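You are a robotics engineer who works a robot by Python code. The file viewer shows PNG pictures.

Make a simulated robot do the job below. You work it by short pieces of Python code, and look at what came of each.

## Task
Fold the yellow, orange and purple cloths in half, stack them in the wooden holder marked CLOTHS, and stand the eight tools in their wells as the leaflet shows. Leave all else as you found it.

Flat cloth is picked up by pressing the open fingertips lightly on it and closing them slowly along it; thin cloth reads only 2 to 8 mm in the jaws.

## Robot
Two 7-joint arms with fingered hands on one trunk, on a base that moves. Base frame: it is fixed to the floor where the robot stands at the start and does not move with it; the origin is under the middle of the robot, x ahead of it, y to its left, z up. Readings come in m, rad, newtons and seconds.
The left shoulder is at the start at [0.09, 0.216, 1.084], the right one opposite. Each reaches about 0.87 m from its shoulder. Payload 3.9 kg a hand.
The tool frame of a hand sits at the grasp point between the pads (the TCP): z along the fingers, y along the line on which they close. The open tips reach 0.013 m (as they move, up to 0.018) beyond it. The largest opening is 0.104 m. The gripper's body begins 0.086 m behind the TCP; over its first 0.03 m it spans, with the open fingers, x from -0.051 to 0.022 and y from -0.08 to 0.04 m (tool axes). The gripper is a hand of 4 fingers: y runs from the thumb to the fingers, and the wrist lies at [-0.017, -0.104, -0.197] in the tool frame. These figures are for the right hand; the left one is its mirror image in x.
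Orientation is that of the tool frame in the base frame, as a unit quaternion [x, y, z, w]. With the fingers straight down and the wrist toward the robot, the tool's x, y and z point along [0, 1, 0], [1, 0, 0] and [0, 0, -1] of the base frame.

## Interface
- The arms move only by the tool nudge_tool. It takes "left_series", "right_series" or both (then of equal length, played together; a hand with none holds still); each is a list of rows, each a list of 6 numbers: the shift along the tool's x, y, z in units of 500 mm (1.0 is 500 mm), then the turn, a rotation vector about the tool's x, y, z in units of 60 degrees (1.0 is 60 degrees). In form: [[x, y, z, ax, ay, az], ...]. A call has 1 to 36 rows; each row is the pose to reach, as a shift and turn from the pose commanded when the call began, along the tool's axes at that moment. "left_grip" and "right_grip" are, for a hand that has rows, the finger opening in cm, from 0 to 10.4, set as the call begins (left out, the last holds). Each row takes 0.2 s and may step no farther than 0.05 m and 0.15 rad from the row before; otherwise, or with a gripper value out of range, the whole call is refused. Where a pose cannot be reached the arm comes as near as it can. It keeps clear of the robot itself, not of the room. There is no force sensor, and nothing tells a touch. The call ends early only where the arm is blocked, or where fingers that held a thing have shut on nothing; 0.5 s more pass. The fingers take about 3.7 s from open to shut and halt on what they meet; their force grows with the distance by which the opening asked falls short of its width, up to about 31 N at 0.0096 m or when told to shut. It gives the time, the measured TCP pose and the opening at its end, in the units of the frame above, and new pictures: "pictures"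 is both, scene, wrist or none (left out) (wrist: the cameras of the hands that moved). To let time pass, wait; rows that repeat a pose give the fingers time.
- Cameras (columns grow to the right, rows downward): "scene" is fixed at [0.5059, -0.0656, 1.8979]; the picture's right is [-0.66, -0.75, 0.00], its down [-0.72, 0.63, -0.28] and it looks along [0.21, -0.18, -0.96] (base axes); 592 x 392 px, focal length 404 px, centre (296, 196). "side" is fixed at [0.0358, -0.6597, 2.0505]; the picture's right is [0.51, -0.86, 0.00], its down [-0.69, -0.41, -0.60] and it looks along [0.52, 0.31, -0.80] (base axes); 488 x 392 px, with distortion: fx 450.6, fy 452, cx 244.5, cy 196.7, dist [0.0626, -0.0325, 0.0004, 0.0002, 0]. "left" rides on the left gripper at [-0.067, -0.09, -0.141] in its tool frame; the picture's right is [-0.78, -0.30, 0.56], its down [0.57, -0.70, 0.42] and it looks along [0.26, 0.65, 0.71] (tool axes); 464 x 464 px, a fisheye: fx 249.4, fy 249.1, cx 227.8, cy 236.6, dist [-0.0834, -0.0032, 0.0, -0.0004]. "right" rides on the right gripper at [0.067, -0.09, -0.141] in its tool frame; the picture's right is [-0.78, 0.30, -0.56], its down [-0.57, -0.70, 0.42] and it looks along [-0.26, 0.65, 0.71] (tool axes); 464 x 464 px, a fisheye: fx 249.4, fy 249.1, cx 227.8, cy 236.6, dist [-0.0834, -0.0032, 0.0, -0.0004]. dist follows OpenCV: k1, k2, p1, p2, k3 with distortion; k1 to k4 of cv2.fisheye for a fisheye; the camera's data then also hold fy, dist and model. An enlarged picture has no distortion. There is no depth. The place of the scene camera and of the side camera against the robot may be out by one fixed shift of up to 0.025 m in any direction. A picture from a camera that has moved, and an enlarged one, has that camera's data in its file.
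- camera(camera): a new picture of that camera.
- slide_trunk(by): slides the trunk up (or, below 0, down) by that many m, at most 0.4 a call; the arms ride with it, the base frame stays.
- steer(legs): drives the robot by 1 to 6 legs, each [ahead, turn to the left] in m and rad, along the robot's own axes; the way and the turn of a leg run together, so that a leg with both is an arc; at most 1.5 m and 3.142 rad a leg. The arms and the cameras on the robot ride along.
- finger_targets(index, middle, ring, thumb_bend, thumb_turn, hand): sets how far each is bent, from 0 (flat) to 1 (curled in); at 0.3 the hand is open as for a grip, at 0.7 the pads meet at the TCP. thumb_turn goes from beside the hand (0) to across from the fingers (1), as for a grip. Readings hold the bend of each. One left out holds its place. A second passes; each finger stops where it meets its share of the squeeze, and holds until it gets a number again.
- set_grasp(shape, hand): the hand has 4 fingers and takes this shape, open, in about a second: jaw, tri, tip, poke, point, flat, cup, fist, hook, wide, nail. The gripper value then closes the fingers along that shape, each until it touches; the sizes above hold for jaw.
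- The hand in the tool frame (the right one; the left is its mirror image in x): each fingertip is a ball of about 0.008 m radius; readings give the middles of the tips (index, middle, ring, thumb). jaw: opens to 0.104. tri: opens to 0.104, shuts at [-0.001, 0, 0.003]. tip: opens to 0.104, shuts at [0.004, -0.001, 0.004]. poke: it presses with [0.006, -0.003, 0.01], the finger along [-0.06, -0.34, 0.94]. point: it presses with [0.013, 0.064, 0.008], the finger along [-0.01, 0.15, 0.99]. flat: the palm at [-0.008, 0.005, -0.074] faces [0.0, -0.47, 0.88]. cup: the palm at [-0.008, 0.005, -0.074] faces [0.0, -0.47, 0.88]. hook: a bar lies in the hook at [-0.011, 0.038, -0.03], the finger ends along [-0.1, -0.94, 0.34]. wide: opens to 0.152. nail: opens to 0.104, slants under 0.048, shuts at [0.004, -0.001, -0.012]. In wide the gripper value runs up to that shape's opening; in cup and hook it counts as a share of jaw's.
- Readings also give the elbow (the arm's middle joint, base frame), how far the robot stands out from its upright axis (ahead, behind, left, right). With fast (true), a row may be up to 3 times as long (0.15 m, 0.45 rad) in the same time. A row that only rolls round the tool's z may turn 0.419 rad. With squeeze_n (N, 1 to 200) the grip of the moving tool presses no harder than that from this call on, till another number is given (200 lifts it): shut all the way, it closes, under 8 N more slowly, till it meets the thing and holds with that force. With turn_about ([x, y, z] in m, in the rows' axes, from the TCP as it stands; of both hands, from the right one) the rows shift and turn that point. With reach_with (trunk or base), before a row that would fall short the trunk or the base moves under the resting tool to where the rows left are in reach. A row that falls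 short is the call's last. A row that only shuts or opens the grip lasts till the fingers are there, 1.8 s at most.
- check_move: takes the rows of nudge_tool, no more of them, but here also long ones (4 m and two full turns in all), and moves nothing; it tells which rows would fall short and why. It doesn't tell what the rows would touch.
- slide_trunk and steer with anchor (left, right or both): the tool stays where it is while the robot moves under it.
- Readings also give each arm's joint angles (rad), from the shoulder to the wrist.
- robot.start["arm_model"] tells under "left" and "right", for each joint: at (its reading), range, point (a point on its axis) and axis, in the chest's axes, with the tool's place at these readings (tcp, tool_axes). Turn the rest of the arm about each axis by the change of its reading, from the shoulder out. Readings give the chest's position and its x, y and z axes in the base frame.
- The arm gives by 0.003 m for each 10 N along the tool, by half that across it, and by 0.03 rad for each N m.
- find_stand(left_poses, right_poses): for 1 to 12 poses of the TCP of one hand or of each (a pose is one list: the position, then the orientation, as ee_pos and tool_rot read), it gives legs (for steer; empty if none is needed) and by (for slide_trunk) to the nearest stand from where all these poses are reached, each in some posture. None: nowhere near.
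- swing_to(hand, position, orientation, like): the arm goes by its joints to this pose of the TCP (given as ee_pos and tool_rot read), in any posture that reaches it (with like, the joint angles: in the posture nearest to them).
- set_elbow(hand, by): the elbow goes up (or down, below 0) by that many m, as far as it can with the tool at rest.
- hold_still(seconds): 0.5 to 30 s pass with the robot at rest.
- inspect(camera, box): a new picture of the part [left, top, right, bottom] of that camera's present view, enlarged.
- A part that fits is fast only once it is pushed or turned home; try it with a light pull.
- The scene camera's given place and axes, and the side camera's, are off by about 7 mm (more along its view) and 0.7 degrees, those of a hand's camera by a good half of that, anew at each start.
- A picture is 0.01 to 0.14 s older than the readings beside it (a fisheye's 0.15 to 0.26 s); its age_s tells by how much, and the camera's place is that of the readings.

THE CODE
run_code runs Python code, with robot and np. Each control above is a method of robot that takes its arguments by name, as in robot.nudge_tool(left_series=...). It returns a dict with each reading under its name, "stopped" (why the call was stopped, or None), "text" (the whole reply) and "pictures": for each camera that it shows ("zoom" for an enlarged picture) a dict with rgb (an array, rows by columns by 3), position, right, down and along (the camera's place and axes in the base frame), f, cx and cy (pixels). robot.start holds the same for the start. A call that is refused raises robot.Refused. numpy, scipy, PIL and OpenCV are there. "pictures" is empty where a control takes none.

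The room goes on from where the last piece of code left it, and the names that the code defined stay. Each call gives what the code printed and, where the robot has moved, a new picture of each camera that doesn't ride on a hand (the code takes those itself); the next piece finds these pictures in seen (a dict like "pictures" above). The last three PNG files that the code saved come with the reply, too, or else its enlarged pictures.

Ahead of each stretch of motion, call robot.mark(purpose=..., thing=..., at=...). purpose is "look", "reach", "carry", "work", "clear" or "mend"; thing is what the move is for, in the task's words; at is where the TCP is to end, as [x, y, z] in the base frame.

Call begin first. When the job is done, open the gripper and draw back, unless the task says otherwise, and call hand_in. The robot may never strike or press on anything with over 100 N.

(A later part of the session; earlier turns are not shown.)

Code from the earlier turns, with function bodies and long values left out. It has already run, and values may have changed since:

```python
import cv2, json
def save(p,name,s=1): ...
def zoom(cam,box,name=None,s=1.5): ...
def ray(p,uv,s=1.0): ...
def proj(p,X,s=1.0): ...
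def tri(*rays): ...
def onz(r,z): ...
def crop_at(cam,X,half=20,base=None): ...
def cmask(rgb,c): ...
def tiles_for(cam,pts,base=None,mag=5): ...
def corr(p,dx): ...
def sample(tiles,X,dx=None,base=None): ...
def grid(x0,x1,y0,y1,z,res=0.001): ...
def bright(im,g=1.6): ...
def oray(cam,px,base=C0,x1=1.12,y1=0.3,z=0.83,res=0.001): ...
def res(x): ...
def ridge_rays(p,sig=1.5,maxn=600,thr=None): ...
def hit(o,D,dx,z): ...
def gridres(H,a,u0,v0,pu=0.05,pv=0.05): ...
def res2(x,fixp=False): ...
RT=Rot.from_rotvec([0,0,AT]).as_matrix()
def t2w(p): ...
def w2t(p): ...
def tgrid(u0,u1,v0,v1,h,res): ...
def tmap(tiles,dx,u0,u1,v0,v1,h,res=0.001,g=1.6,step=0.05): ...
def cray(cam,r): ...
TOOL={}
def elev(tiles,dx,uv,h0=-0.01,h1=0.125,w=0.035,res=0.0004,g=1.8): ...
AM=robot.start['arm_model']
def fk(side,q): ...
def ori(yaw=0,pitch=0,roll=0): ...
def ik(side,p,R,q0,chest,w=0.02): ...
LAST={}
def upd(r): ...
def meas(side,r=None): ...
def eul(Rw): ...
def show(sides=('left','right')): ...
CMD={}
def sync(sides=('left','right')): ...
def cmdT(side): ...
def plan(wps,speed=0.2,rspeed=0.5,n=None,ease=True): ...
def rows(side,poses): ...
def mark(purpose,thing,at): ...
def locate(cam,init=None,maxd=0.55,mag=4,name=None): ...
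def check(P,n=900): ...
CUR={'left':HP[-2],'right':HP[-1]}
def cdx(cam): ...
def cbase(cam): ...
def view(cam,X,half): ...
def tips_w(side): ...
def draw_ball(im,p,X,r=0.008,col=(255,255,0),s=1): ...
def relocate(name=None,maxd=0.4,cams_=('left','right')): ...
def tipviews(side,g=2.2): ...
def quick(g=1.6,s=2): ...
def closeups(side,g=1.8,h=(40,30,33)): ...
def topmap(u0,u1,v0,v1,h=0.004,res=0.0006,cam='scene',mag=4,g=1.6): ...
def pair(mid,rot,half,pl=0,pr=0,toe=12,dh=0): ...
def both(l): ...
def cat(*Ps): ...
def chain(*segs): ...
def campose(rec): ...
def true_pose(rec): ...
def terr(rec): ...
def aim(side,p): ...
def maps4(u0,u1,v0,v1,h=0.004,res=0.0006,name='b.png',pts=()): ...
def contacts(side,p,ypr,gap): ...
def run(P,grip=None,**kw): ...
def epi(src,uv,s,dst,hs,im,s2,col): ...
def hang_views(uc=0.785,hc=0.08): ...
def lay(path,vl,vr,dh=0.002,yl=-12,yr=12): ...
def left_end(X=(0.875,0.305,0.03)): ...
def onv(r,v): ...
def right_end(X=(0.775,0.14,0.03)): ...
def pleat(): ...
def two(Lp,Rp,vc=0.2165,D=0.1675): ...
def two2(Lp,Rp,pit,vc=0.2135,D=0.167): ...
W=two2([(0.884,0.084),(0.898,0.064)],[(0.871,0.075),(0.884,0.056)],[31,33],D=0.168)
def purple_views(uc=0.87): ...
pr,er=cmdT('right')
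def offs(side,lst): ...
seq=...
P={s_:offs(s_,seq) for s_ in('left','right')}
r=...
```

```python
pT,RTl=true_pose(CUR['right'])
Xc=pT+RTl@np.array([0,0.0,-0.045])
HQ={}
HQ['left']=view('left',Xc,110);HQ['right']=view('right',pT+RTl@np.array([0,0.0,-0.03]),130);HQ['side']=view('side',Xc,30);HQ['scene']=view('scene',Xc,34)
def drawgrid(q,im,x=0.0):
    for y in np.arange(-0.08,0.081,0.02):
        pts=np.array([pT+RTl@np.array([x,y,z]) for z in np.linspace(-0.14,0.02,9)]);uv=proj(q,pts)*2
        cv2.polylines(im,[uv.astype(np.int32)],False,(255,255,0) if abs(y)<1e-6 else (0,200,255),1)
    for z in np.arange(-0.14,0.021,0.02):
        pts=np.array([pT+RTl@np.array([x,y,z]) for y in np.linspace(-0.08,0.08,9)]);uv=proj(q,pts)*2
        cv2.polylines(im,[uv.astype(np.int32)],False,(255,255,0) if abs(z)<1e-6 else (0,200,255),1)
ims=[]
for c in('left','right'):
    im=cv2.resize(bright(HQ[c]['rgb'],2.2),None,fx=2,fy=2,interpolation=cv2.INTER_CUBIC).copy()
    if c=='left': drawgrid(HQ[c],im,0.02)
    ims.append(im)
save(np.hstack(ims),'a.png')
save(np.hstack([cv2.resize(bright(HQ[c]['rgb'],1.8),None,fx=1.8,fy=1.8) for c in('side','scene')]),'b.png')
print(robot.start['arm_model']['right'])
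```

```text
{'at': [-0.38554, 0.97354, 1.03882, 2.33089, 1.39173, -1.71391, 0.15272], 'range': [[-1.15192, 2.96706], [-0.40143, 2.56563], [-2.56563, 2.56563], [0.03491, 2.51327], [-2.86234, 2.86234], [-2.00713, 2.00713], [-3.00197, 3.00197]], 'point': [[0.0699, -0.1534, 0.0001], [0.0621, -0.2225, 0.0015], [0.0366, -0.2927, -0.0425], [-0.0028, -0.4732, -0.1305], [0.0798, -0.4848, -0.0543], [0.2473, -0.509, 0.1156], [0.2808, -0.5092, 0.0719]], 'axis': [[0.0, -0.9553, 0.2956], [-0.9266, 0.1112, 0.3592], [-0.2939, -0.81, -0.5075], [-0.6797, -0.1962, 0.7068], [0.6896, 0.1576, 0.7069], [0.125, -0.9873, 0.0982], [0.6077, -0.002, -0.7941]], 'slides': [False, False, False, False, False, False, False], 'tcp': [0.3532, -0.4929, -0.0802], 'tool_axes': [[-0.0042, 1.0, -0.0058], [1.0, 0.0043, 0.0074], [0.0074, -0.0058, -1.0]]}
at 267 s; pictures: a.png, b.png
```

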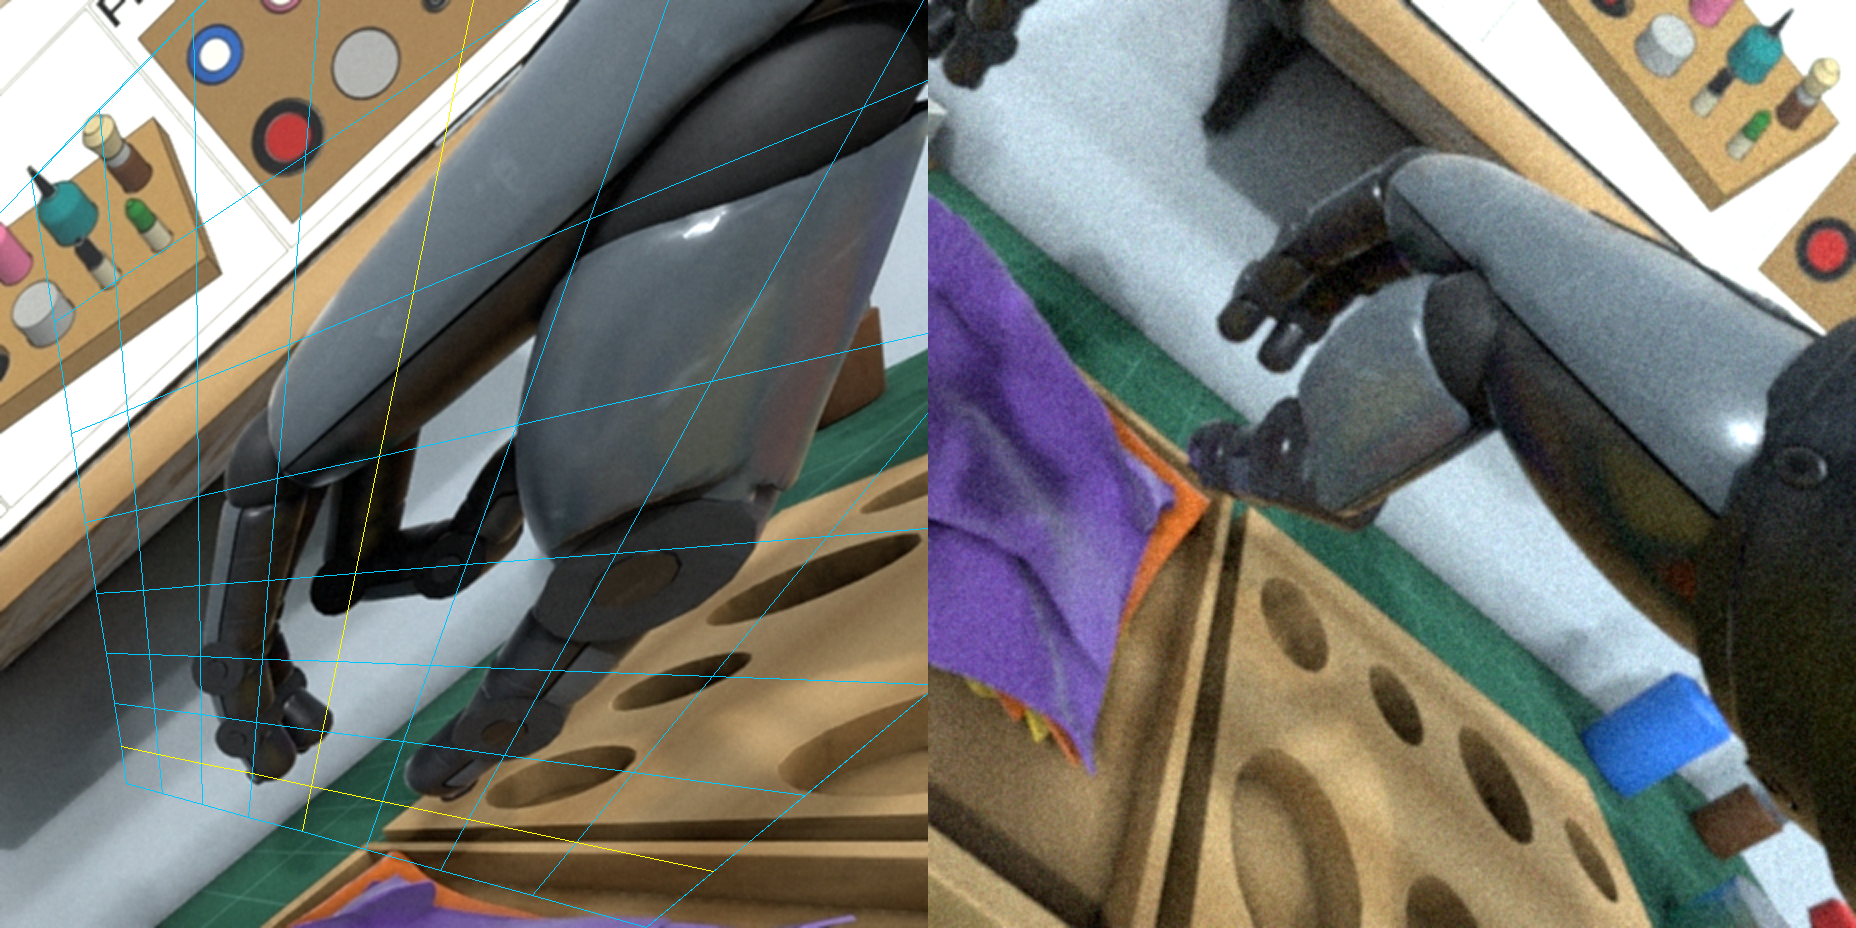

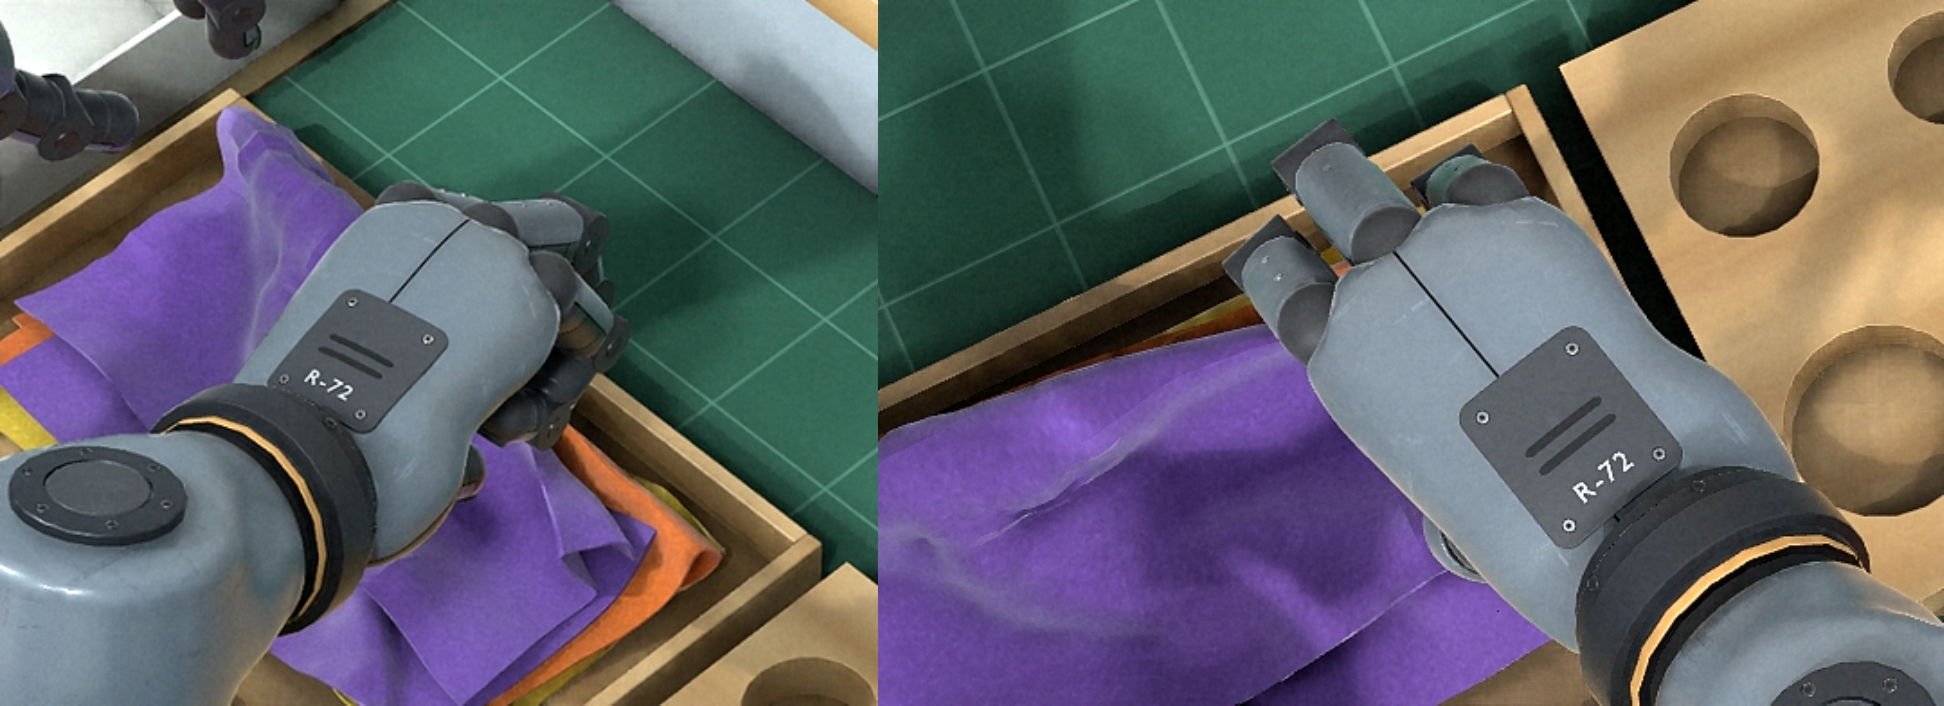

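```python
for k,v in LAST.items():
    if k not in('text',): print(k,':',v)
print(LAST['text'][-1500:])
q1=corr(zoom('side',[40,190,290,391]),cdx('side'));q2=corr(zoom('scene',[240,230,484,391]),cdx('scene'))
save(np.hstack([bright(q1['rgb'],2.2),bright(q2['rgb'],2.0)]),'a.png',1.8)
```

```text
stopped : None
t : 266.9
left_ee_pos : [0.9248, 0.0661, 0.9193]
left_tool_rot : [0.817, 0.504, 0.147, 0.24]
left_finger_gap : 0.0299
left_shape : tri
left_bend : [0.59, 0.6, 0.95, 0.58, 1.0]
left_fingertips : [[-0.0091, 0.022, 0.0042], [0.0109, 0.0222, 0.0043], [0.0298, -0.0067, -0.0545], [0.0003, -0.0231, 0.003]]
left_joint angles : [0.307, 0.93, -0.508, 1.681, 0.264, -0.386, 0.752]
left_elbow : [0.4551, 0.3419, 1.027]
right_ee_pos : [0.8683, -0.0899, 0.9158]
right_tool_rot : [0.693, 0.663, 0.194, 0.204]
right_finger_gap : 0.0294
right_shape : tri
right_bend : [0.59, 0.6, 0.95, 0.58, 1.0]
right_fingertips : [[0.0087, 0.0224, 0.0038], [-0.0112, 0.0222, 0.0039], [-0.0302, -0.0078, -0.0543], [0.0011, -0.0231, 0.0028]]
right_joint angles : [1.058, 0.332, -1.384, 1.342, -0.18, -0.991, 1.646]
right_elbow : [0.4501, -0.3601, 1.0649]
trunk travel left (down, up) : [-0.646, 0.294]
robot x, y, heading : [0.1792, -0.04, -0.251]
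stands out : [0.74, 0.24, 0.52, 0.31]
chest position : [0.1781, -0.0416, 1.1924]
chest axes : [[0.9689, -0.2476, -0.0004], [0.2476, 0.9689, -0.0002], [0.0004, 0.0001, 1.0]]
left joints allow a turn about the tool's z of : [5.585, -0.873]
right joints allow a turn about the tool's z of : [1.222, -2.269]
stopped in row 1 (left hand) : the held thing left the tool; the commanded pose is now the measured one
stopped in row 4 (right hand) : the held thing left the tool; the commanded pose is now the measured one
stopped in row 2 (right hand) : the held thing left the tool; the commanded pose is now the measured one
t: 266.9
left_ee_pos: [0.9248, 0.0661, 0.9193]
left_tool_rot: [0.817, 0.504, 0.147, 0.24]
left_finger_gap: 0.0299
left_shape: tri
left_bend: [0.59, 0.6, 0.95, 0.58, 1.0]
left_fingertips: [[-0.0091, 0.022, 0.0042], [0.0109, 0.0222, 0.0043], [0.0298, -0.0067, -0.0545], [0.0003, -0.0231, 0.003]]
left_joint angles: [0.307, 0.93, -0.508, 1.681, 0.264, -0.386, 0.752]
left_elbow: [0.4551, 0.3419, 1.027]
right_ee_pos: [0.8683, -0.0899, 0.9158]
right_tool_rot: [0.693, 0.663, 0.194, 0.204]
right_finger_gap: 0.0294
right_shape: tri
right_bend: [0.59, 0.6, 0.95, 0.58, 1.0]
right_fingertips: [[0.0087, 0.0224, 0.0038], [-0.0112, 0.0222, 0.0039], [-0.0302, -0.0078, -0.0543], [0.0011, -0.0231, 0.0028]]
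right_joint angles: [1.058, 0.332, -1.384, 1.342, -0.18, -0.991, 1.646]
right_elbow: [0.4501, -0.3601, 1.0649]
left joints allow a turn about the tool's z of: [5.585, -0.873]
right joints allow a turn about the tool's z of: [1.222, -2.269]
trunk travel left (down, up): [-0.646, 0.294]
robot x, y, heading: [0.1792, -0.04, -0.251]
stands out: [0.74, 0.24, 0.52, 0.31]
chest position: [0.1781, -0.0416, 1.1924]
chest axes: [[0.9689, -0.2476, -0.0004], [0.2476, 0.9689, -0.0002], [0.0004, 0.0001, 1.0]]
at 267 s; pictures: a.png
```

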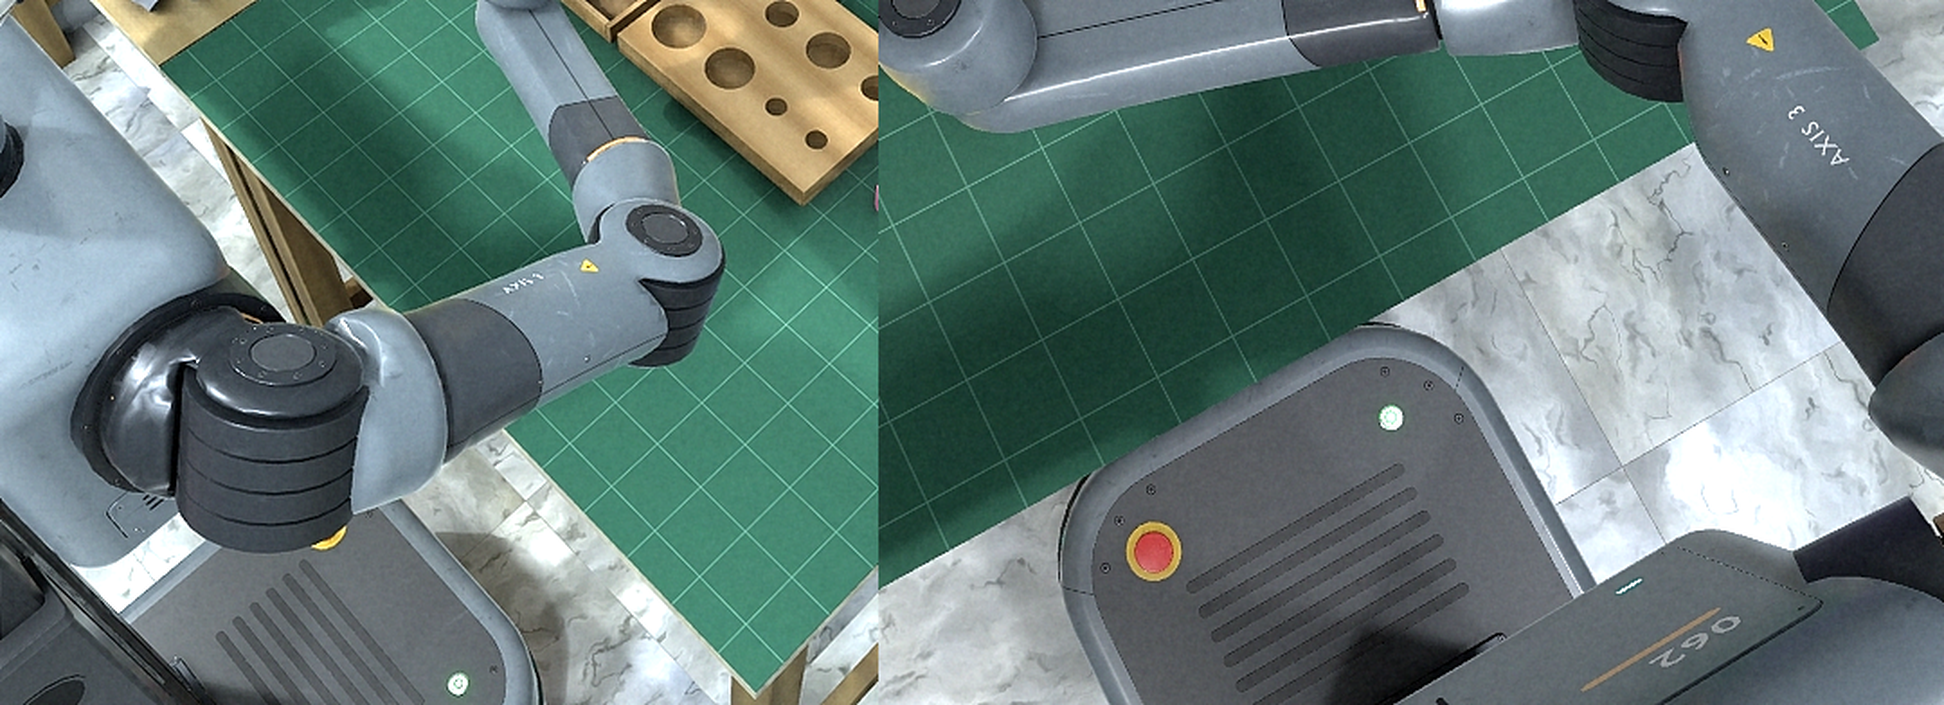

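```python
print(TOOL)
qa=view('side',t2w([0.98,-0.32,0.05]),34);qb=view('side',t2w([0.82,-0.28,0.05]),34)
qc=view('scene',t2w([0.98,-0.32,0.05]),34);qd=view('scene',t2w([0.82,-0.28,0.05]),34)
save(np.hstack([bright(qa['rgb'],1.7),bright(qb['rgb'],1.7)]),'a.png',2)
save(np.hstack([bright(qc['rgb'],1.6),bright(qd['rgb'],1.6)]),'b.png',1.65)
qe=corr(zoom('scene',[30,0,320,190]),cdx('scene'))
save(qe['rgb'],'c.png',3)
```

```text
{'blue': array([ 1.0068, -0.2675,  0.1054]), 'brush': array([ 1.0172, -0.3744,  0.0923]), 'red': array([ 0.9426, -0.3533,  0.0551]), 'grey': array([ 0.9096, -0.2675,  0.0438]), 'black': array([ 0.859 , -0.3079,  0.0716]), 'pink': array([ 0.8231, -0.2273,  0.0888]), 'teal': array([ 0.7663, -0.3261,  0.0983]), 'green': array([0.6707, 0.088 , 0.0723])}
at 267 s; pictures: a.png, b.png, c.png
```

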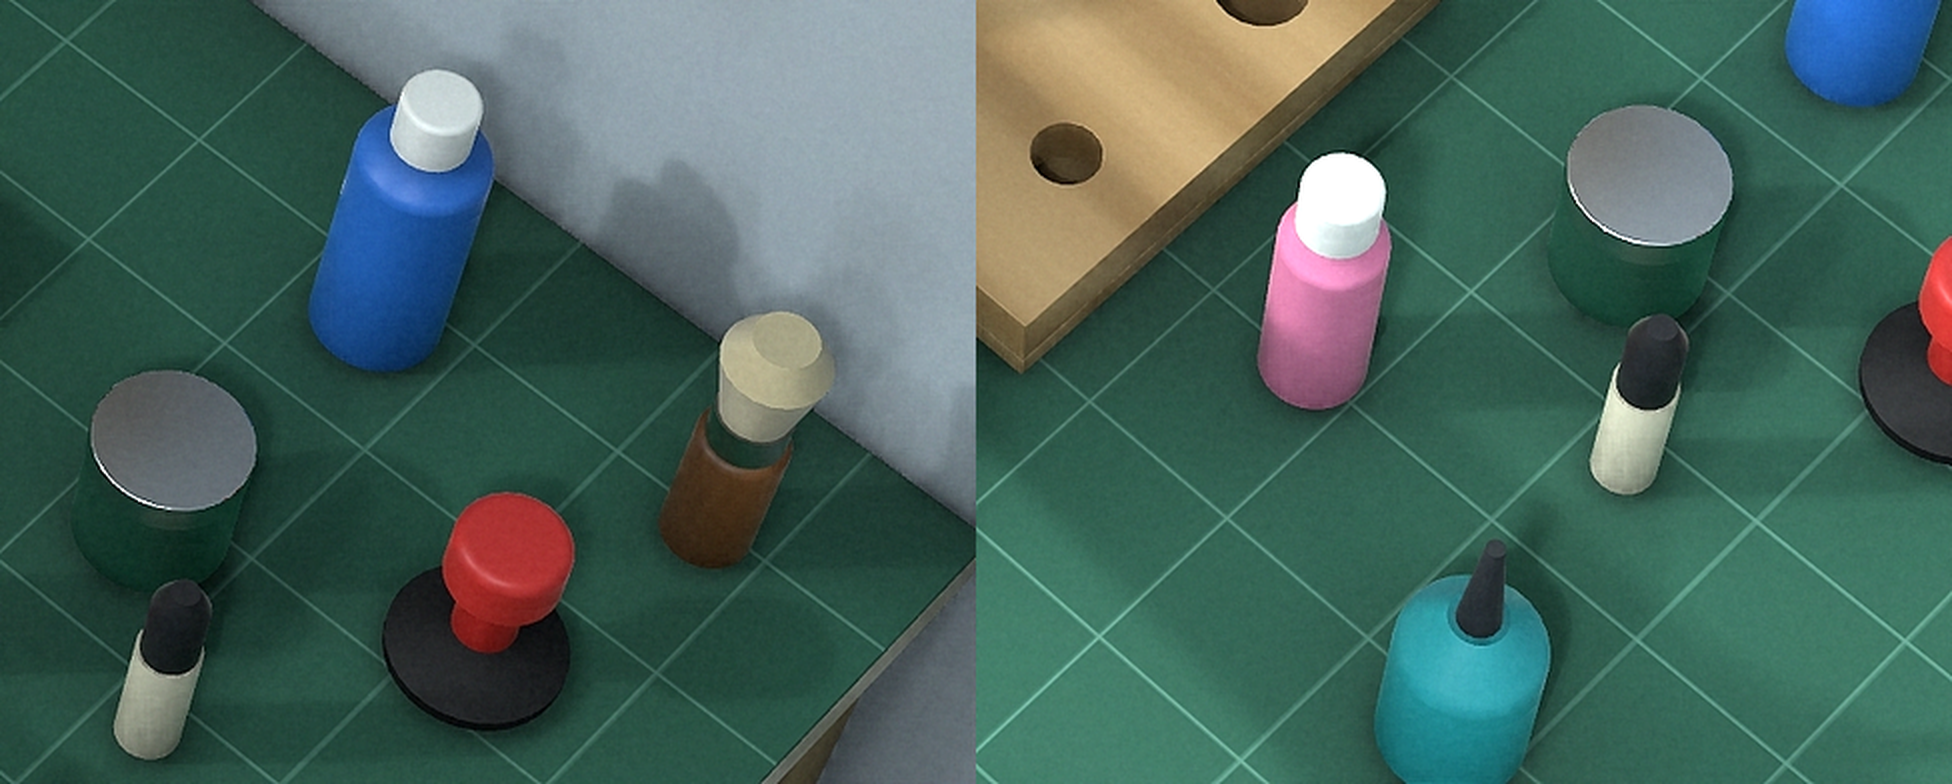

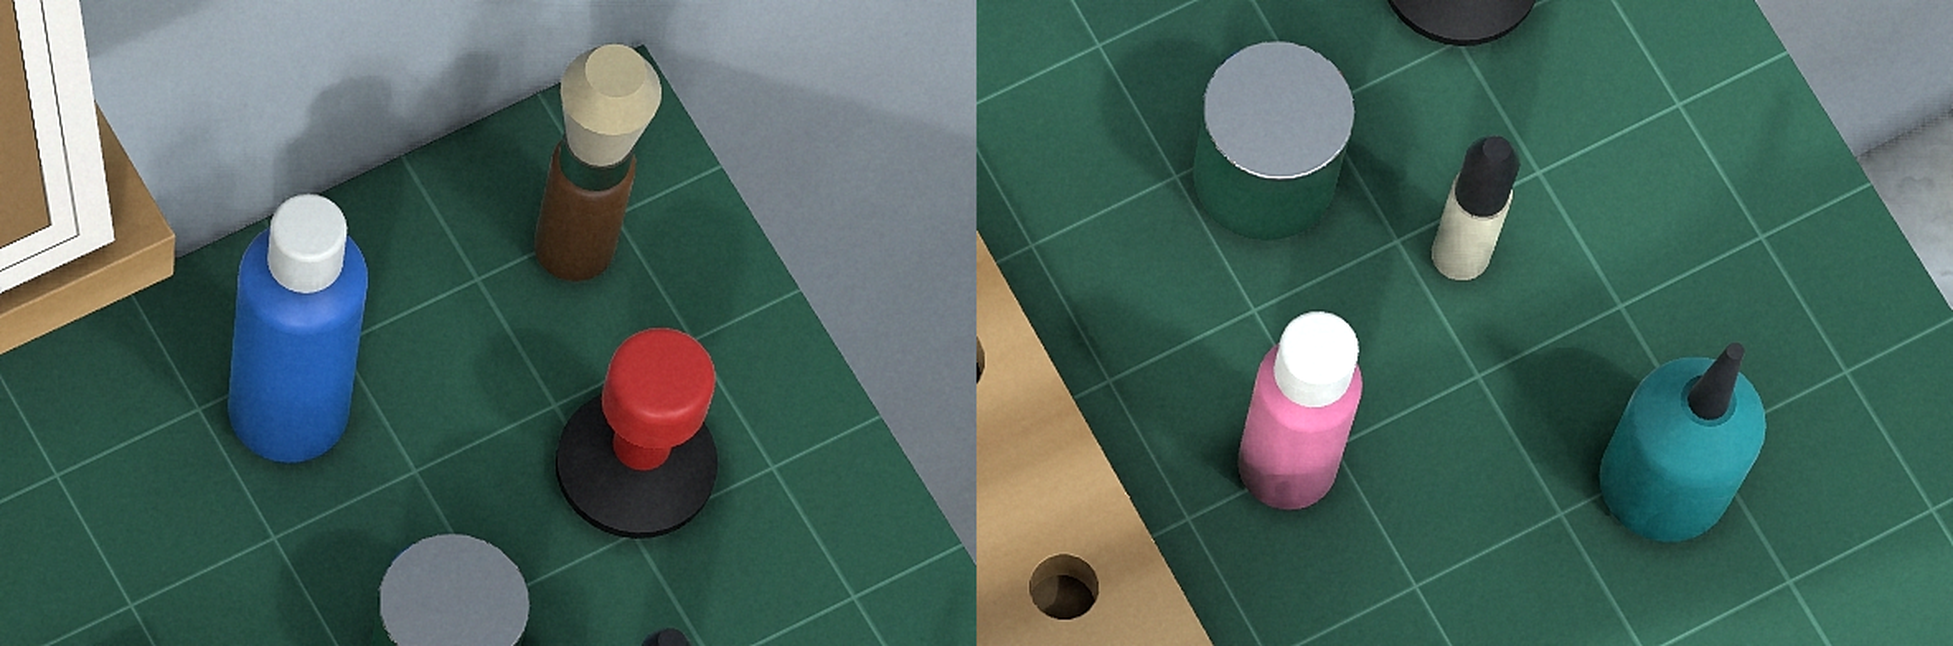

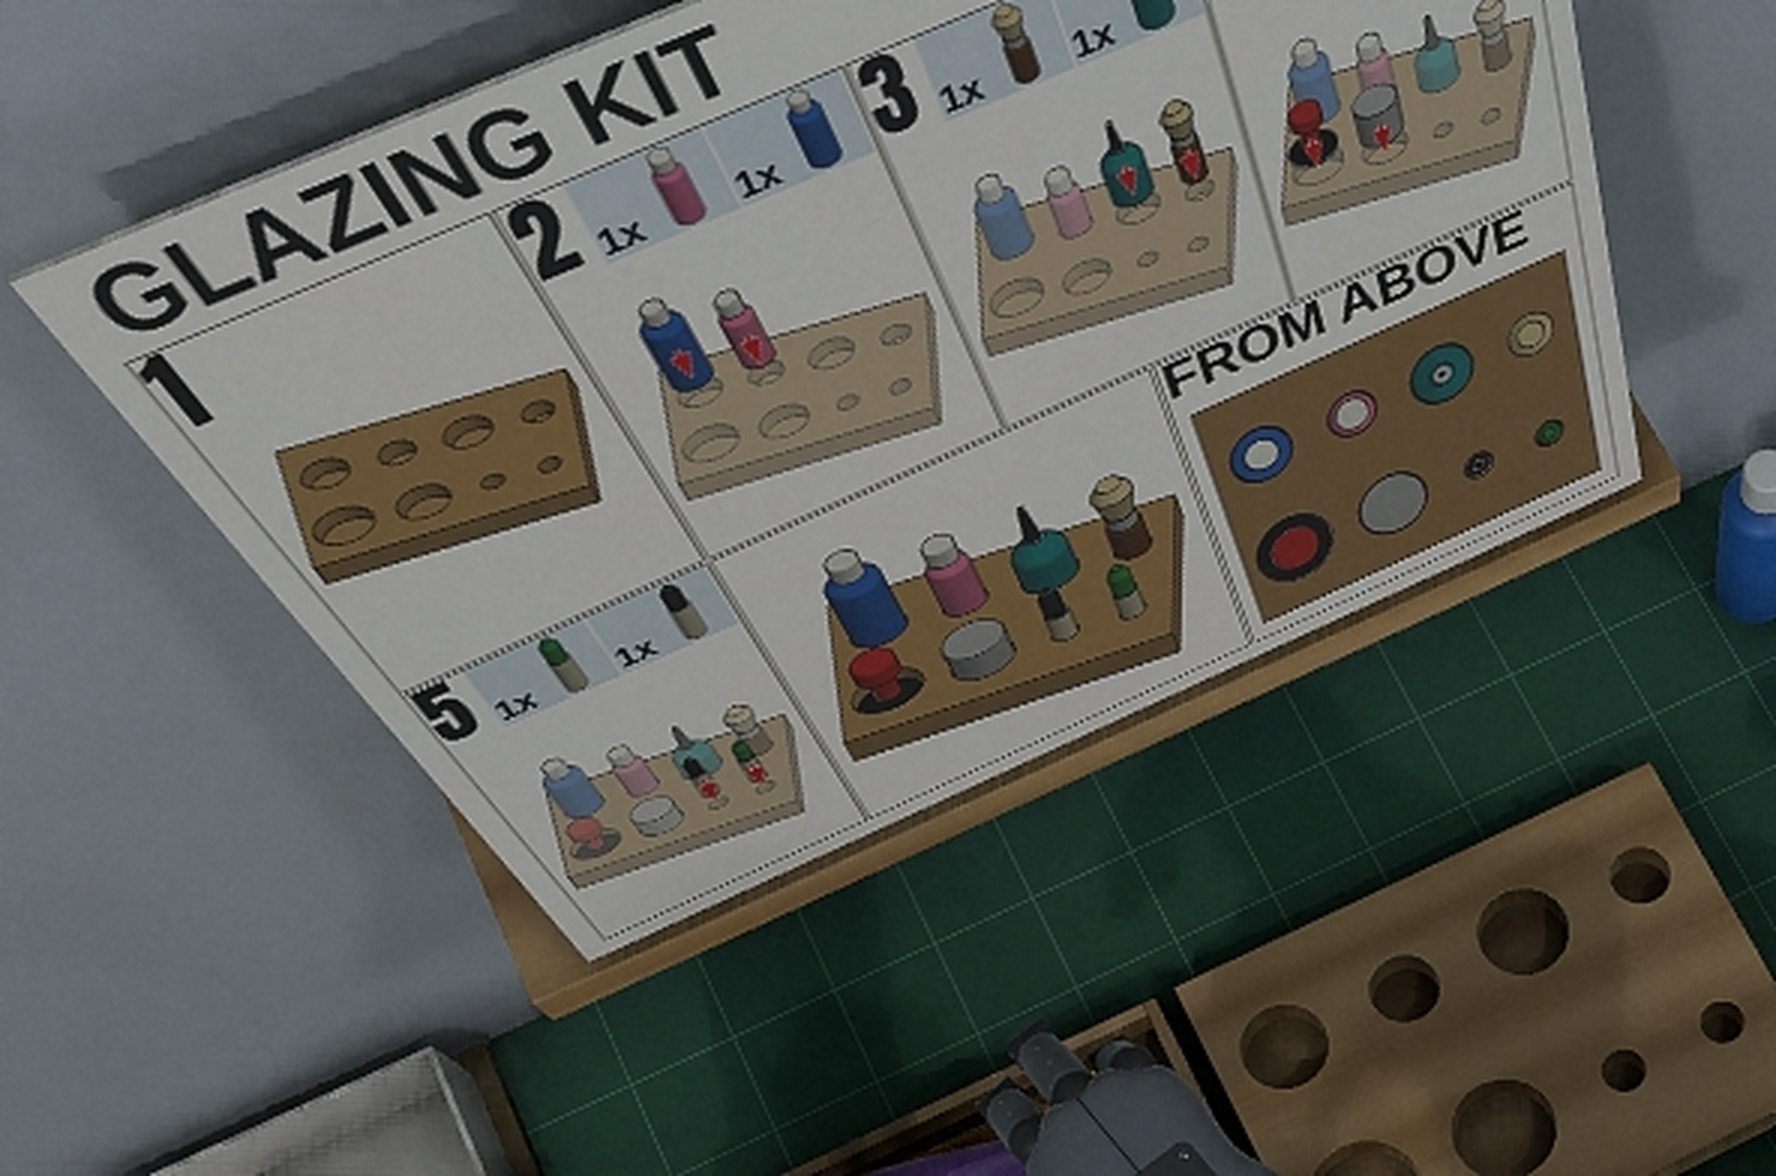

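```python
def show_ray(q,uv,s,hs):
    o,d=ray(q,uv,s);o=w2t(o);d=d@RT
    return [np.round(o+d*(h-o[2])/d[2],3) for h in hs]
w1=q1['rgb'].shape[1]*1.8
print('side torso front',show_ray(q1,(222,262),1.8,[0.4,0.3,0.2,0.1,0.0,-0.1]))
print('side torso front2',show_ray(q1,(130,130),1.8,[0.4,0.3,0.2,0.1,0.0,-0.1]))
print('side torso bottom',show_ray(q1,(110,562),1.8,[0.4,0.3,0.2,0.1,0.0,-0.1]))
print('scene torso front',show_ray(q2,(1600-w1,585),1.8,[0.4,0.3,0.2,0.1,0.0,-0.1]))
print('scene base front',show_ray(q2,(1240-w1,392),1.8,[-0.4,-0.5,-0.6,-0.7]))
print('side base front',show_ray(q1,(470,568),1.8,[-0.4,-0.5,-0.6,-0.7]))
# reach
AMr=AM['right'];q=np.array(LAST['right_joint angles']);q[3]=0.1
a,b,pts=fk('right',q);print('shoulder-wrist at stretch',np.linalg.norm(pts[6]-pts[1]),np.linalg.norm(pts[5]-pts[1]),pts)
print(robot.start['stands out'])
```

```text
side torso front [array([ 0.313, -0.107,  0.4  ]), array([ 0.326, -0.045,  0.3  ]), array([0.34 , 0.018, 0.2  ]), array([0.353, 0.08 , 0.1  ]), array([0.366, 0.142, 0.   ]), array([ 0.379,  0.205, -0.1  ])]
side torso front2 [array([0.325, 0.011, 0.4  ]), array([0.34 , 0.087, 0.3  ]), array([0.354, 0.163, 0.2  ]), array([0.369, 0.24 , 0.1  ]), array([0.384, 0.316, 0.   ]), array([ 0.398,  0.392, -0.1  ])]
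side torso bottom [array([ 0.171, -0.214,  0.4  ]), array([ 0.167, -0.164,  0.3  ]), array([ 0.164, -0.114,  0.2  ]), array([ 0.16 , -0.065,  0.1  ]), array([ 0.156, -0.015,  0.   ]), array([ 0.153,  0.034, -0.1  ])]
scene torso front [array([ 0.347, -0.045,  0.4  ]), array([ 0.324, -0.062,  0.3  ]), array([ 0.301, -0.079,  0.2  ]), array([ 0.278, -0.096,  0.1  ]), array([ 0.254, -0.113,  0.   ]), array([ 0.231, -0.131, -0.1  ])]
scene base front [array([ 0.419, -0.001, -0.4  ]), array([ 0.413, -0.006, -0.5  ]), array([ 0.407, -0.011, -0.6  ]), array([ 0.401, -0.016, -0.7  ])]
side base front [array([ 0.399, -0.079, -0.4  ]), array([ 0.411, -0.046, -0.5  ]), array([ 0.423, -0.012, -0.6  ]), array([ 0.435,  0.021, -0.7  ])]
shoulder-wrist at stretch 0.6681958329186721 0.6345868563821072 [[ 0.0699 -0.1534  0.0001]
 [ 0.0878 -0.2199  0.01  ]
 [ 0.1633 -0.2351 -0.0298]
 [ 0.3432 -0.2412 -0.1272]
 [ 0.438  -0.2792 -0.1755]
 [ 0.6708 -0.2813 -0.233 ]
 [ 0.6999 -0.328  -0.2352]]
[0.59, 0.24, 0.4, 0.55]
at 267 s; pictures: none, as the robot has not moved
```

```python
WELL={'blue':(0.8918,0.036,0.0395),'pink':(0.8915,-0.0244,0.0315),'teal':(0.8918,-0.0838,0.0415),'brush':(0.892,-0.1443,0.028),'red':(0.8116,0.0339,0.0515),'grey':(0.8123,-0.0341,0.0465),'black':(0.8118,-0.0938,0.020),'green':(0.8117,-0.1443,0.020)}
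PROF={'blue':[(0,0.083,0.0188),(0.083,0.1054,0.011)],'pink':[(0,0.068,0.015),(0.068,0.089,0.011)],'teal':[(0,0.054,0.02),(0.054,0.063,0.014),(0.063,0.098,0.006)],
 'brush':[(0,0.048,0.013),(0.048,0.066,0.011),(0.066,0.075,0.0125),(0.075,0.093,0.0145)],'red':[(0,0.006,0.0248),(0.006,0.038,0.0085),(0.038,0.056,0.016)],'grey':[(0,0.044,0.0223)],'black':[(0,0.072,0.009)],'green':[(0,0.072,0.009)]}
POS={k:np.r_[TOOL[k][:2],0.0] for k in TOOL}
def seg(a,b,ra,rb,n=5):
    return [np.r_[np.array(a)*(1-t)+np.array(b)*t,ra*(1-t)+rb*t] for t in np.linspace(0,1,n)]
def hand_model(gap):
    yt=gap/2+0.008;d=yt-0.0224;S=[];L=[]
    def add(l,name): S.extend(l);L.extend([name]*len(l))
    for nm,x0,x1,pts in(('index',0.012,0.009,[(0.028,-0.063),(0.035+0.35*d,-0.025),(0.029+0.7*d,-0.007),(yt,0.004)]),('middle',-0.011,-0.011,[(0.033,-0.062),(0.046+0.35*d,-0.027),(0.033+0.7*d,-0.007),(yt,0.004)])):
        xs=np.linspace(x0,x1,4);rr=[0.012,0.012,0.010,0.008]
        for i in range(3): add(seg((xs[i],*pts[i]),(xs[i+1],*pts[i+1]),rr[i],rr[i+1]),nm+('tip' if i==2 else ''))
    pts=[(-0.035,0.025,-0.07),(-0.032,0.02,-0.03),(-0.031,0.0,-0.036),(-0.030,-0.008,-0.054)]
    for i in range(3): add(seg(pts[i],pts[i+1],0.011,0.010),'ring')
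    pts=[(0.003,-0.035,-0.085),(0.002,-0.042-0.35*d,-0.037),(0.001,-0.030-0.7*d,-0.015),(0.001,-yt,0.003)];rr=[0.022,0.015,0.011,0.008]
    for i in range(3): add(seg(pts[i],pts[i+1],rr[i],rr[i+1]),'thumb'+('tip' if i==2 else ''))
    for x in(0.008,-0.006,-0.02,-0.034): add(seg((x,0.022,-0.072),(x*0.8-0.002,-0.035,-0.13),0.017,0.02,7),'palm')
    add(seg((-0.013,-0.06,-0.15),(-0.017,-0.104,-0.197),0.042,0.048,4),'wrist')
    add(seg((0.067,-0.09,-0.141),(0.01,-0.075,-0.16),0.02,0.012,5),'cam')
    return np.array(S),np.array(L)
def dbox(X,lo,hi):
    q=np.maximum(np.array(lo)-X,X-np.array(hi));return np.linalg.norm(np.maximum(q,0),axis=1)+np.minimum(q.max(1),0)
def dcyl(X,c,h0,h1,r):
    q=np.stack([np.hypot(X[:,0]-c[0],X[:,1]-c[1])-r,np.maximum(c[2]+h0-X[:,2],X[:,2]-c[2]-h1)],1);return np.linalg.norm(np.maximum(q,0),axis=1)+np.minimum(q.max(1),0)
BOX={'wall':((1.075,-1,-1),(2,1,2)),'shelf':((0.945,-0.187,0.232),(1.1,0.27,0.25)),'leaflet':((0.955,-0.18,0.25),(1.1,0.27,0.6)),'bracket':((0.97,-0.165,0.14),(1.1,-0.115,0.24)),'block':((0.763,-0.174,0),(0.939,0.067,0.026)),'holder':((0.763,0.078,0),(0.939,0.345,0.025)),'cloths':((0.79,0.10,0),(0.93,0.325,0.06)),'mat':((0,-1,-1),(2,1,0))}
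def clear(p,ypr,gap,pos,own=None,skip=(),top=2):
    S,L=hand_model(gap);X=np.array(p)+S[:,:3]@ori(*ypr).T;res=[]
    for k,(lo,hi) in BOX.items():
        if k in skip: continue
        d=dbox(X,lo,hi)-S[:,3];i=d.argmin();res.append((d[i],k,L[i]))
    for k,c in pos.items():
        if k in skip: continue
        d=np.min([dcyl(X,c,*pr) for pr in PROF[k]],0)-S[:,3]
        if k==own: d=np.where(np.char.endswith(L,'tip'),1,d)
        i=d.argmin();res.append((d[i],k+('*' if k==own else ''),L[i]))
    res.sort();return res[:top]
def fmt(res): return ' '.join('%s/%s %.0f'%(k,l,d*1000) for d,k,l in res)
GR={'pink':(0.054,0.030),'blue':(0.070,0.0376),'brush':(0.042,0.026),'teal':(0.043,0.040),'grey':(0.038,0.0445),'red':(0.0505,0.032),'green':(0.043,0.018),'black':(0.043,0.018)}
ORDER=['pink','blue','brush','teal','grey','red','green','black']
pos=dict(POS)
for k in ORDER:
    h,D=GR[k];print('==',k,'own:',fmt([x for x in clear((*pos[k][:2],h),(0,0,0),D-0.004,pos,own=k,top=20) if '*' in x[1]]))
    w=np.array([*WELL[k][:2],0.006]);pos2=dict(pos);pos2[k]=w
    for yaw in(-90,-60,-45,-30,-15,0,15,30,45,60,75,90):
        a=min(clear((*pos[k][:2],h+dh),(yaw,0,0),D+0.014,pos,skip=(k,'mat'),top=1)[0] for dh in(0,0.03,0.06))
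        b=min(clear((*w[:2],h+0.006+dh),(yaw,0,0),D+0.010,pos2,skip=(k,'block'),top=1)[0] for dh in(0,0.03,0.06))
        print('  yaw %4d  grasp %-26s place %s'%(yaw,fmt([a]),fmt([b])))
    pos=pos2
```

```text
== pink own: pink*/thumb 3
  yaw  -90  grasp block/thumbtip 26          place leaflet/cam -23
  yaw  -60  grasp black/middle 19            place shelf/cam 20
  yaw  -45  grasp black/middle 20            place shelf/palm 32
  yaw  -30  grasp black/middle 27            place shelf/palm 32
  yaw  -15  grasp grey/middle 28             place shelf/palm 32
  yaw    0  grasp grey/middle 28             place shelf/palm 34
  yaw   15  grasp grey/middle 32             place shelf/palm 27
  yaw   30  grasp block/indextip 31          place shelf/palm 22
  yaw   45  grasp block/indextip 27          place shelf/palm 17
  yaw   60  grasp block/indextip 25          place shelf/palm 13
  yaw   75  grasp block/indextip 25          place shelf/palm 9
  yaw   90  grasp block/indextip 25          place shelf/wrist -11
== blue own: blue*/thumb 2
  yaw  -90  grasp leaflet/wrist -64          place leaflet/cam -24
  yaw  -60  grasp leaflet/cam -41            place pink/middle -2
  yaw  -45  grasp leaflet/cam -41            place pink/ring 7
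  yaw  -30  grasp shelf/cam -29              place pink/ring 5
  yaw  -15  grasp shelf/cam -12              place pink/ring 8
  yaw    0  grasp wall/middle 6              place pink/ring 14
  yaw   15  grasp wall/middle 5              place pink/ring 16
  yaw   30  grasp wall/middle 7              place shelf/palm 12
  yaw   45  grasp wall/palm 12               place shelf/palm 8
  yaw   60  grasp wall/palm 11               place shelf/palm 6
  yaw   75  grasp wall/palm 13               place pink/thumb 2
  yaw   90  grasp wall/wrist 3               place shelf/wrist -8
== brush own: brush*/index 5
  yaw  -90  grasp wall/cam -29               place shelf/cam -21
  yaw  -60  grasp wall/index 18              place shelf/cam 20
  yaw  -45  grasp wall/index 12              place bracket/index 33
  yaw  -30  grasp wall/index 8               place bracket/index 30
  yaw  -15  grasp wall/middle 2              place bracket/middle 24
  yaw    0  grasp wall/middle -2             place bracket/middle 19
  yaw   15  grasp wall/middle -3             place bracket/middle 18
  yaw   30  grasp wall/middle -1             place bracket/middle 20
  yaw   45  grasp wall/palm 1                place bracket/palm 21
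  yaw   60  grasp wall/palm 0                place shelf/palm 18
  yaw   75  grasp wall/palm 2                place shelf/palm 11
  yaw   90  grasp wall/wrist -7              place shelf/wrist 2
== teal own: teal*/thumb 2
  yaw  -90  grasp black/thumb 71             place shelf/cam -20
  yaw  -60  grasp black/index 58             place brush/middle -6
  yaw  -45  grasp black/index 48             place brush/ring -3
  yaw  -30  grasp black/index 39             place brush/ring -5
  yaw  -15  grasp black/index 34             place brush/ring 1
  yaw    0  grasp black/middle 30            place brush/ring 4
  yaw   15  grasp black/middle 23            place brush/ring 5
  yaw   30  grasp black/middle 23            place brush/ring 7
  yaw   45  grasp black/middle 29            place pink/index 4
  yaw   60  grasp black/ring 38              place pink/index -4
  yaw   75  grasp black/ring 37              place pink/index -8
  yaw   90  grasp black/ring 41              place brush/thumb -15
== grey own: grey*/index 2
  yaw  -90  grasp shelf/cam -27              place mat/indextip 32
  yaw  -60  grasp shelf/cam 2                place teal/index 24
  yaw  -45  grasp black/ring 14              place teal/middle 22
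  yaw  -30  grasp black/ring 18              place teal/middle 14
  yaw  -15  grasp black/ring 23              place pink/index 12
  yaw    0  grasp black/thumb 19             place pink/middle 8
  yaw   15  grasp black/thumb 7              place pink/middle 2
  yaw   30  grasp black/thumb -3             place pink/middle 4
  yaw   45  grasp black/thumb -6             place pink/middle 13
  yaw   60  grasp black/thumb 2              place pink/ring 16
  yaw   75  grasp black/thumb 13             place pink/ring 17
  yaw   90  grasp black/thumb 25             place pink/ring 22
== red own: red*/index 4
  yaw  -90  grasp shelf/wrist 17             place grey/middletip 7
  yaw  -60  grasp shelf/cam 35               place grey/middletip 5
  yaw  -45  grasp black/thumb 33             place grey/middletip 10
  yaw  -30  grasp black/thumb 29             place blue/index 13
  yaw  -15  grasp black/thumb 30             place blue/index 11
  yaw    0  grasp black/thumb 36             place blue/middle 4
  yaw   15  grasp black/thumb 46             place blue/middle -0
  yaw   30  grasp black/thumb 57             place blue/middle 4
  yaw   45  grasp black/thumb 68             place blue/middle 15
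  yaw   60  grasp black/index 72             place blue/ring 13
  yaw   75  grasp black/index 62             place grey/thumbtip 11
  yaw   90  grasp black/index 52             place grey/thumbtip 9
== green own: green*/thumb 5
  yaw  -90  grasp block/index 76             place mat/indextip 37
  yaw  -60  grasp block/index 63             place brush/index 32
  yaw  -45  grasp block/index 59             place brush/index 25
  yaw  -30  grasp holder/index 56            place brush/index 19
  yaw  -15  grasp block/middle 54            place brush/index 18
  yaw    0  grasp holder/middle 52           place brush/middle 10
  yaw   15  grasp holder/middle 50           place brush/middle 7
  yaw   30  grasp holder/middle 52           place brush/middle 12
  yaw   45  grasp holder/middle 55           place brush/ring 16
  yaw   60  grasp holder/middle 60           place brush/ring 15
  yaw   75  grasp holder/ring 63             place brush/ring 19
  yaw   90  grasp holder/ring 66             place brush/ring 24
== black own: black*/thumb 5
  yaw  -90  grasp shelf/cam 16               place green/middle -9
  yaw  -60  grasp shelf/cam 54               place green/middle -6
  yaw  -45  grasp brush/cam 83               place green/ring -4
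  yaw  -30  grasp green/cam 98               place green/ring -7
  yaw  -15  grasp green/cam 107              place green/ring -2
  yaw    0  grasp block/index 116            place green/ring 2
  yaw   15  grasp block/index 109            place green/ring 4
  yaw   30  grasp block/index 102            place teal/middle 9
  yaw   45  grasp block/index 97             place grey/index 4
  yaw   60  grasp block/index 94             place grey/index -0
  yaw   75  grasp block/middle 90            place green/thumb -5
  yaw   90  grasp block/middle 86            place green/thumb -10
at 267 s; pictures: none, as the robot has not moved
```

```python
Xb=t2w([0.905,0.30,0.055])
B={'right':view('right',Xb,42),'side':view('side',Xb,16),'left':view('left',Xb,60),'scene':view('scene',Xb,18)}
ims=[np.pad(bright(B[c]['rgb'],1.9),((0,464-B[c]['rgb'].shape[0]),(0,0),(0,0))) for c in B]
save(np.hstack(ims[:2]),'a.png',2);save(np.hstack(ims[2:]),'b.png',1.8)
```

```text
at 267 s; pictures: a.png, b.png
```

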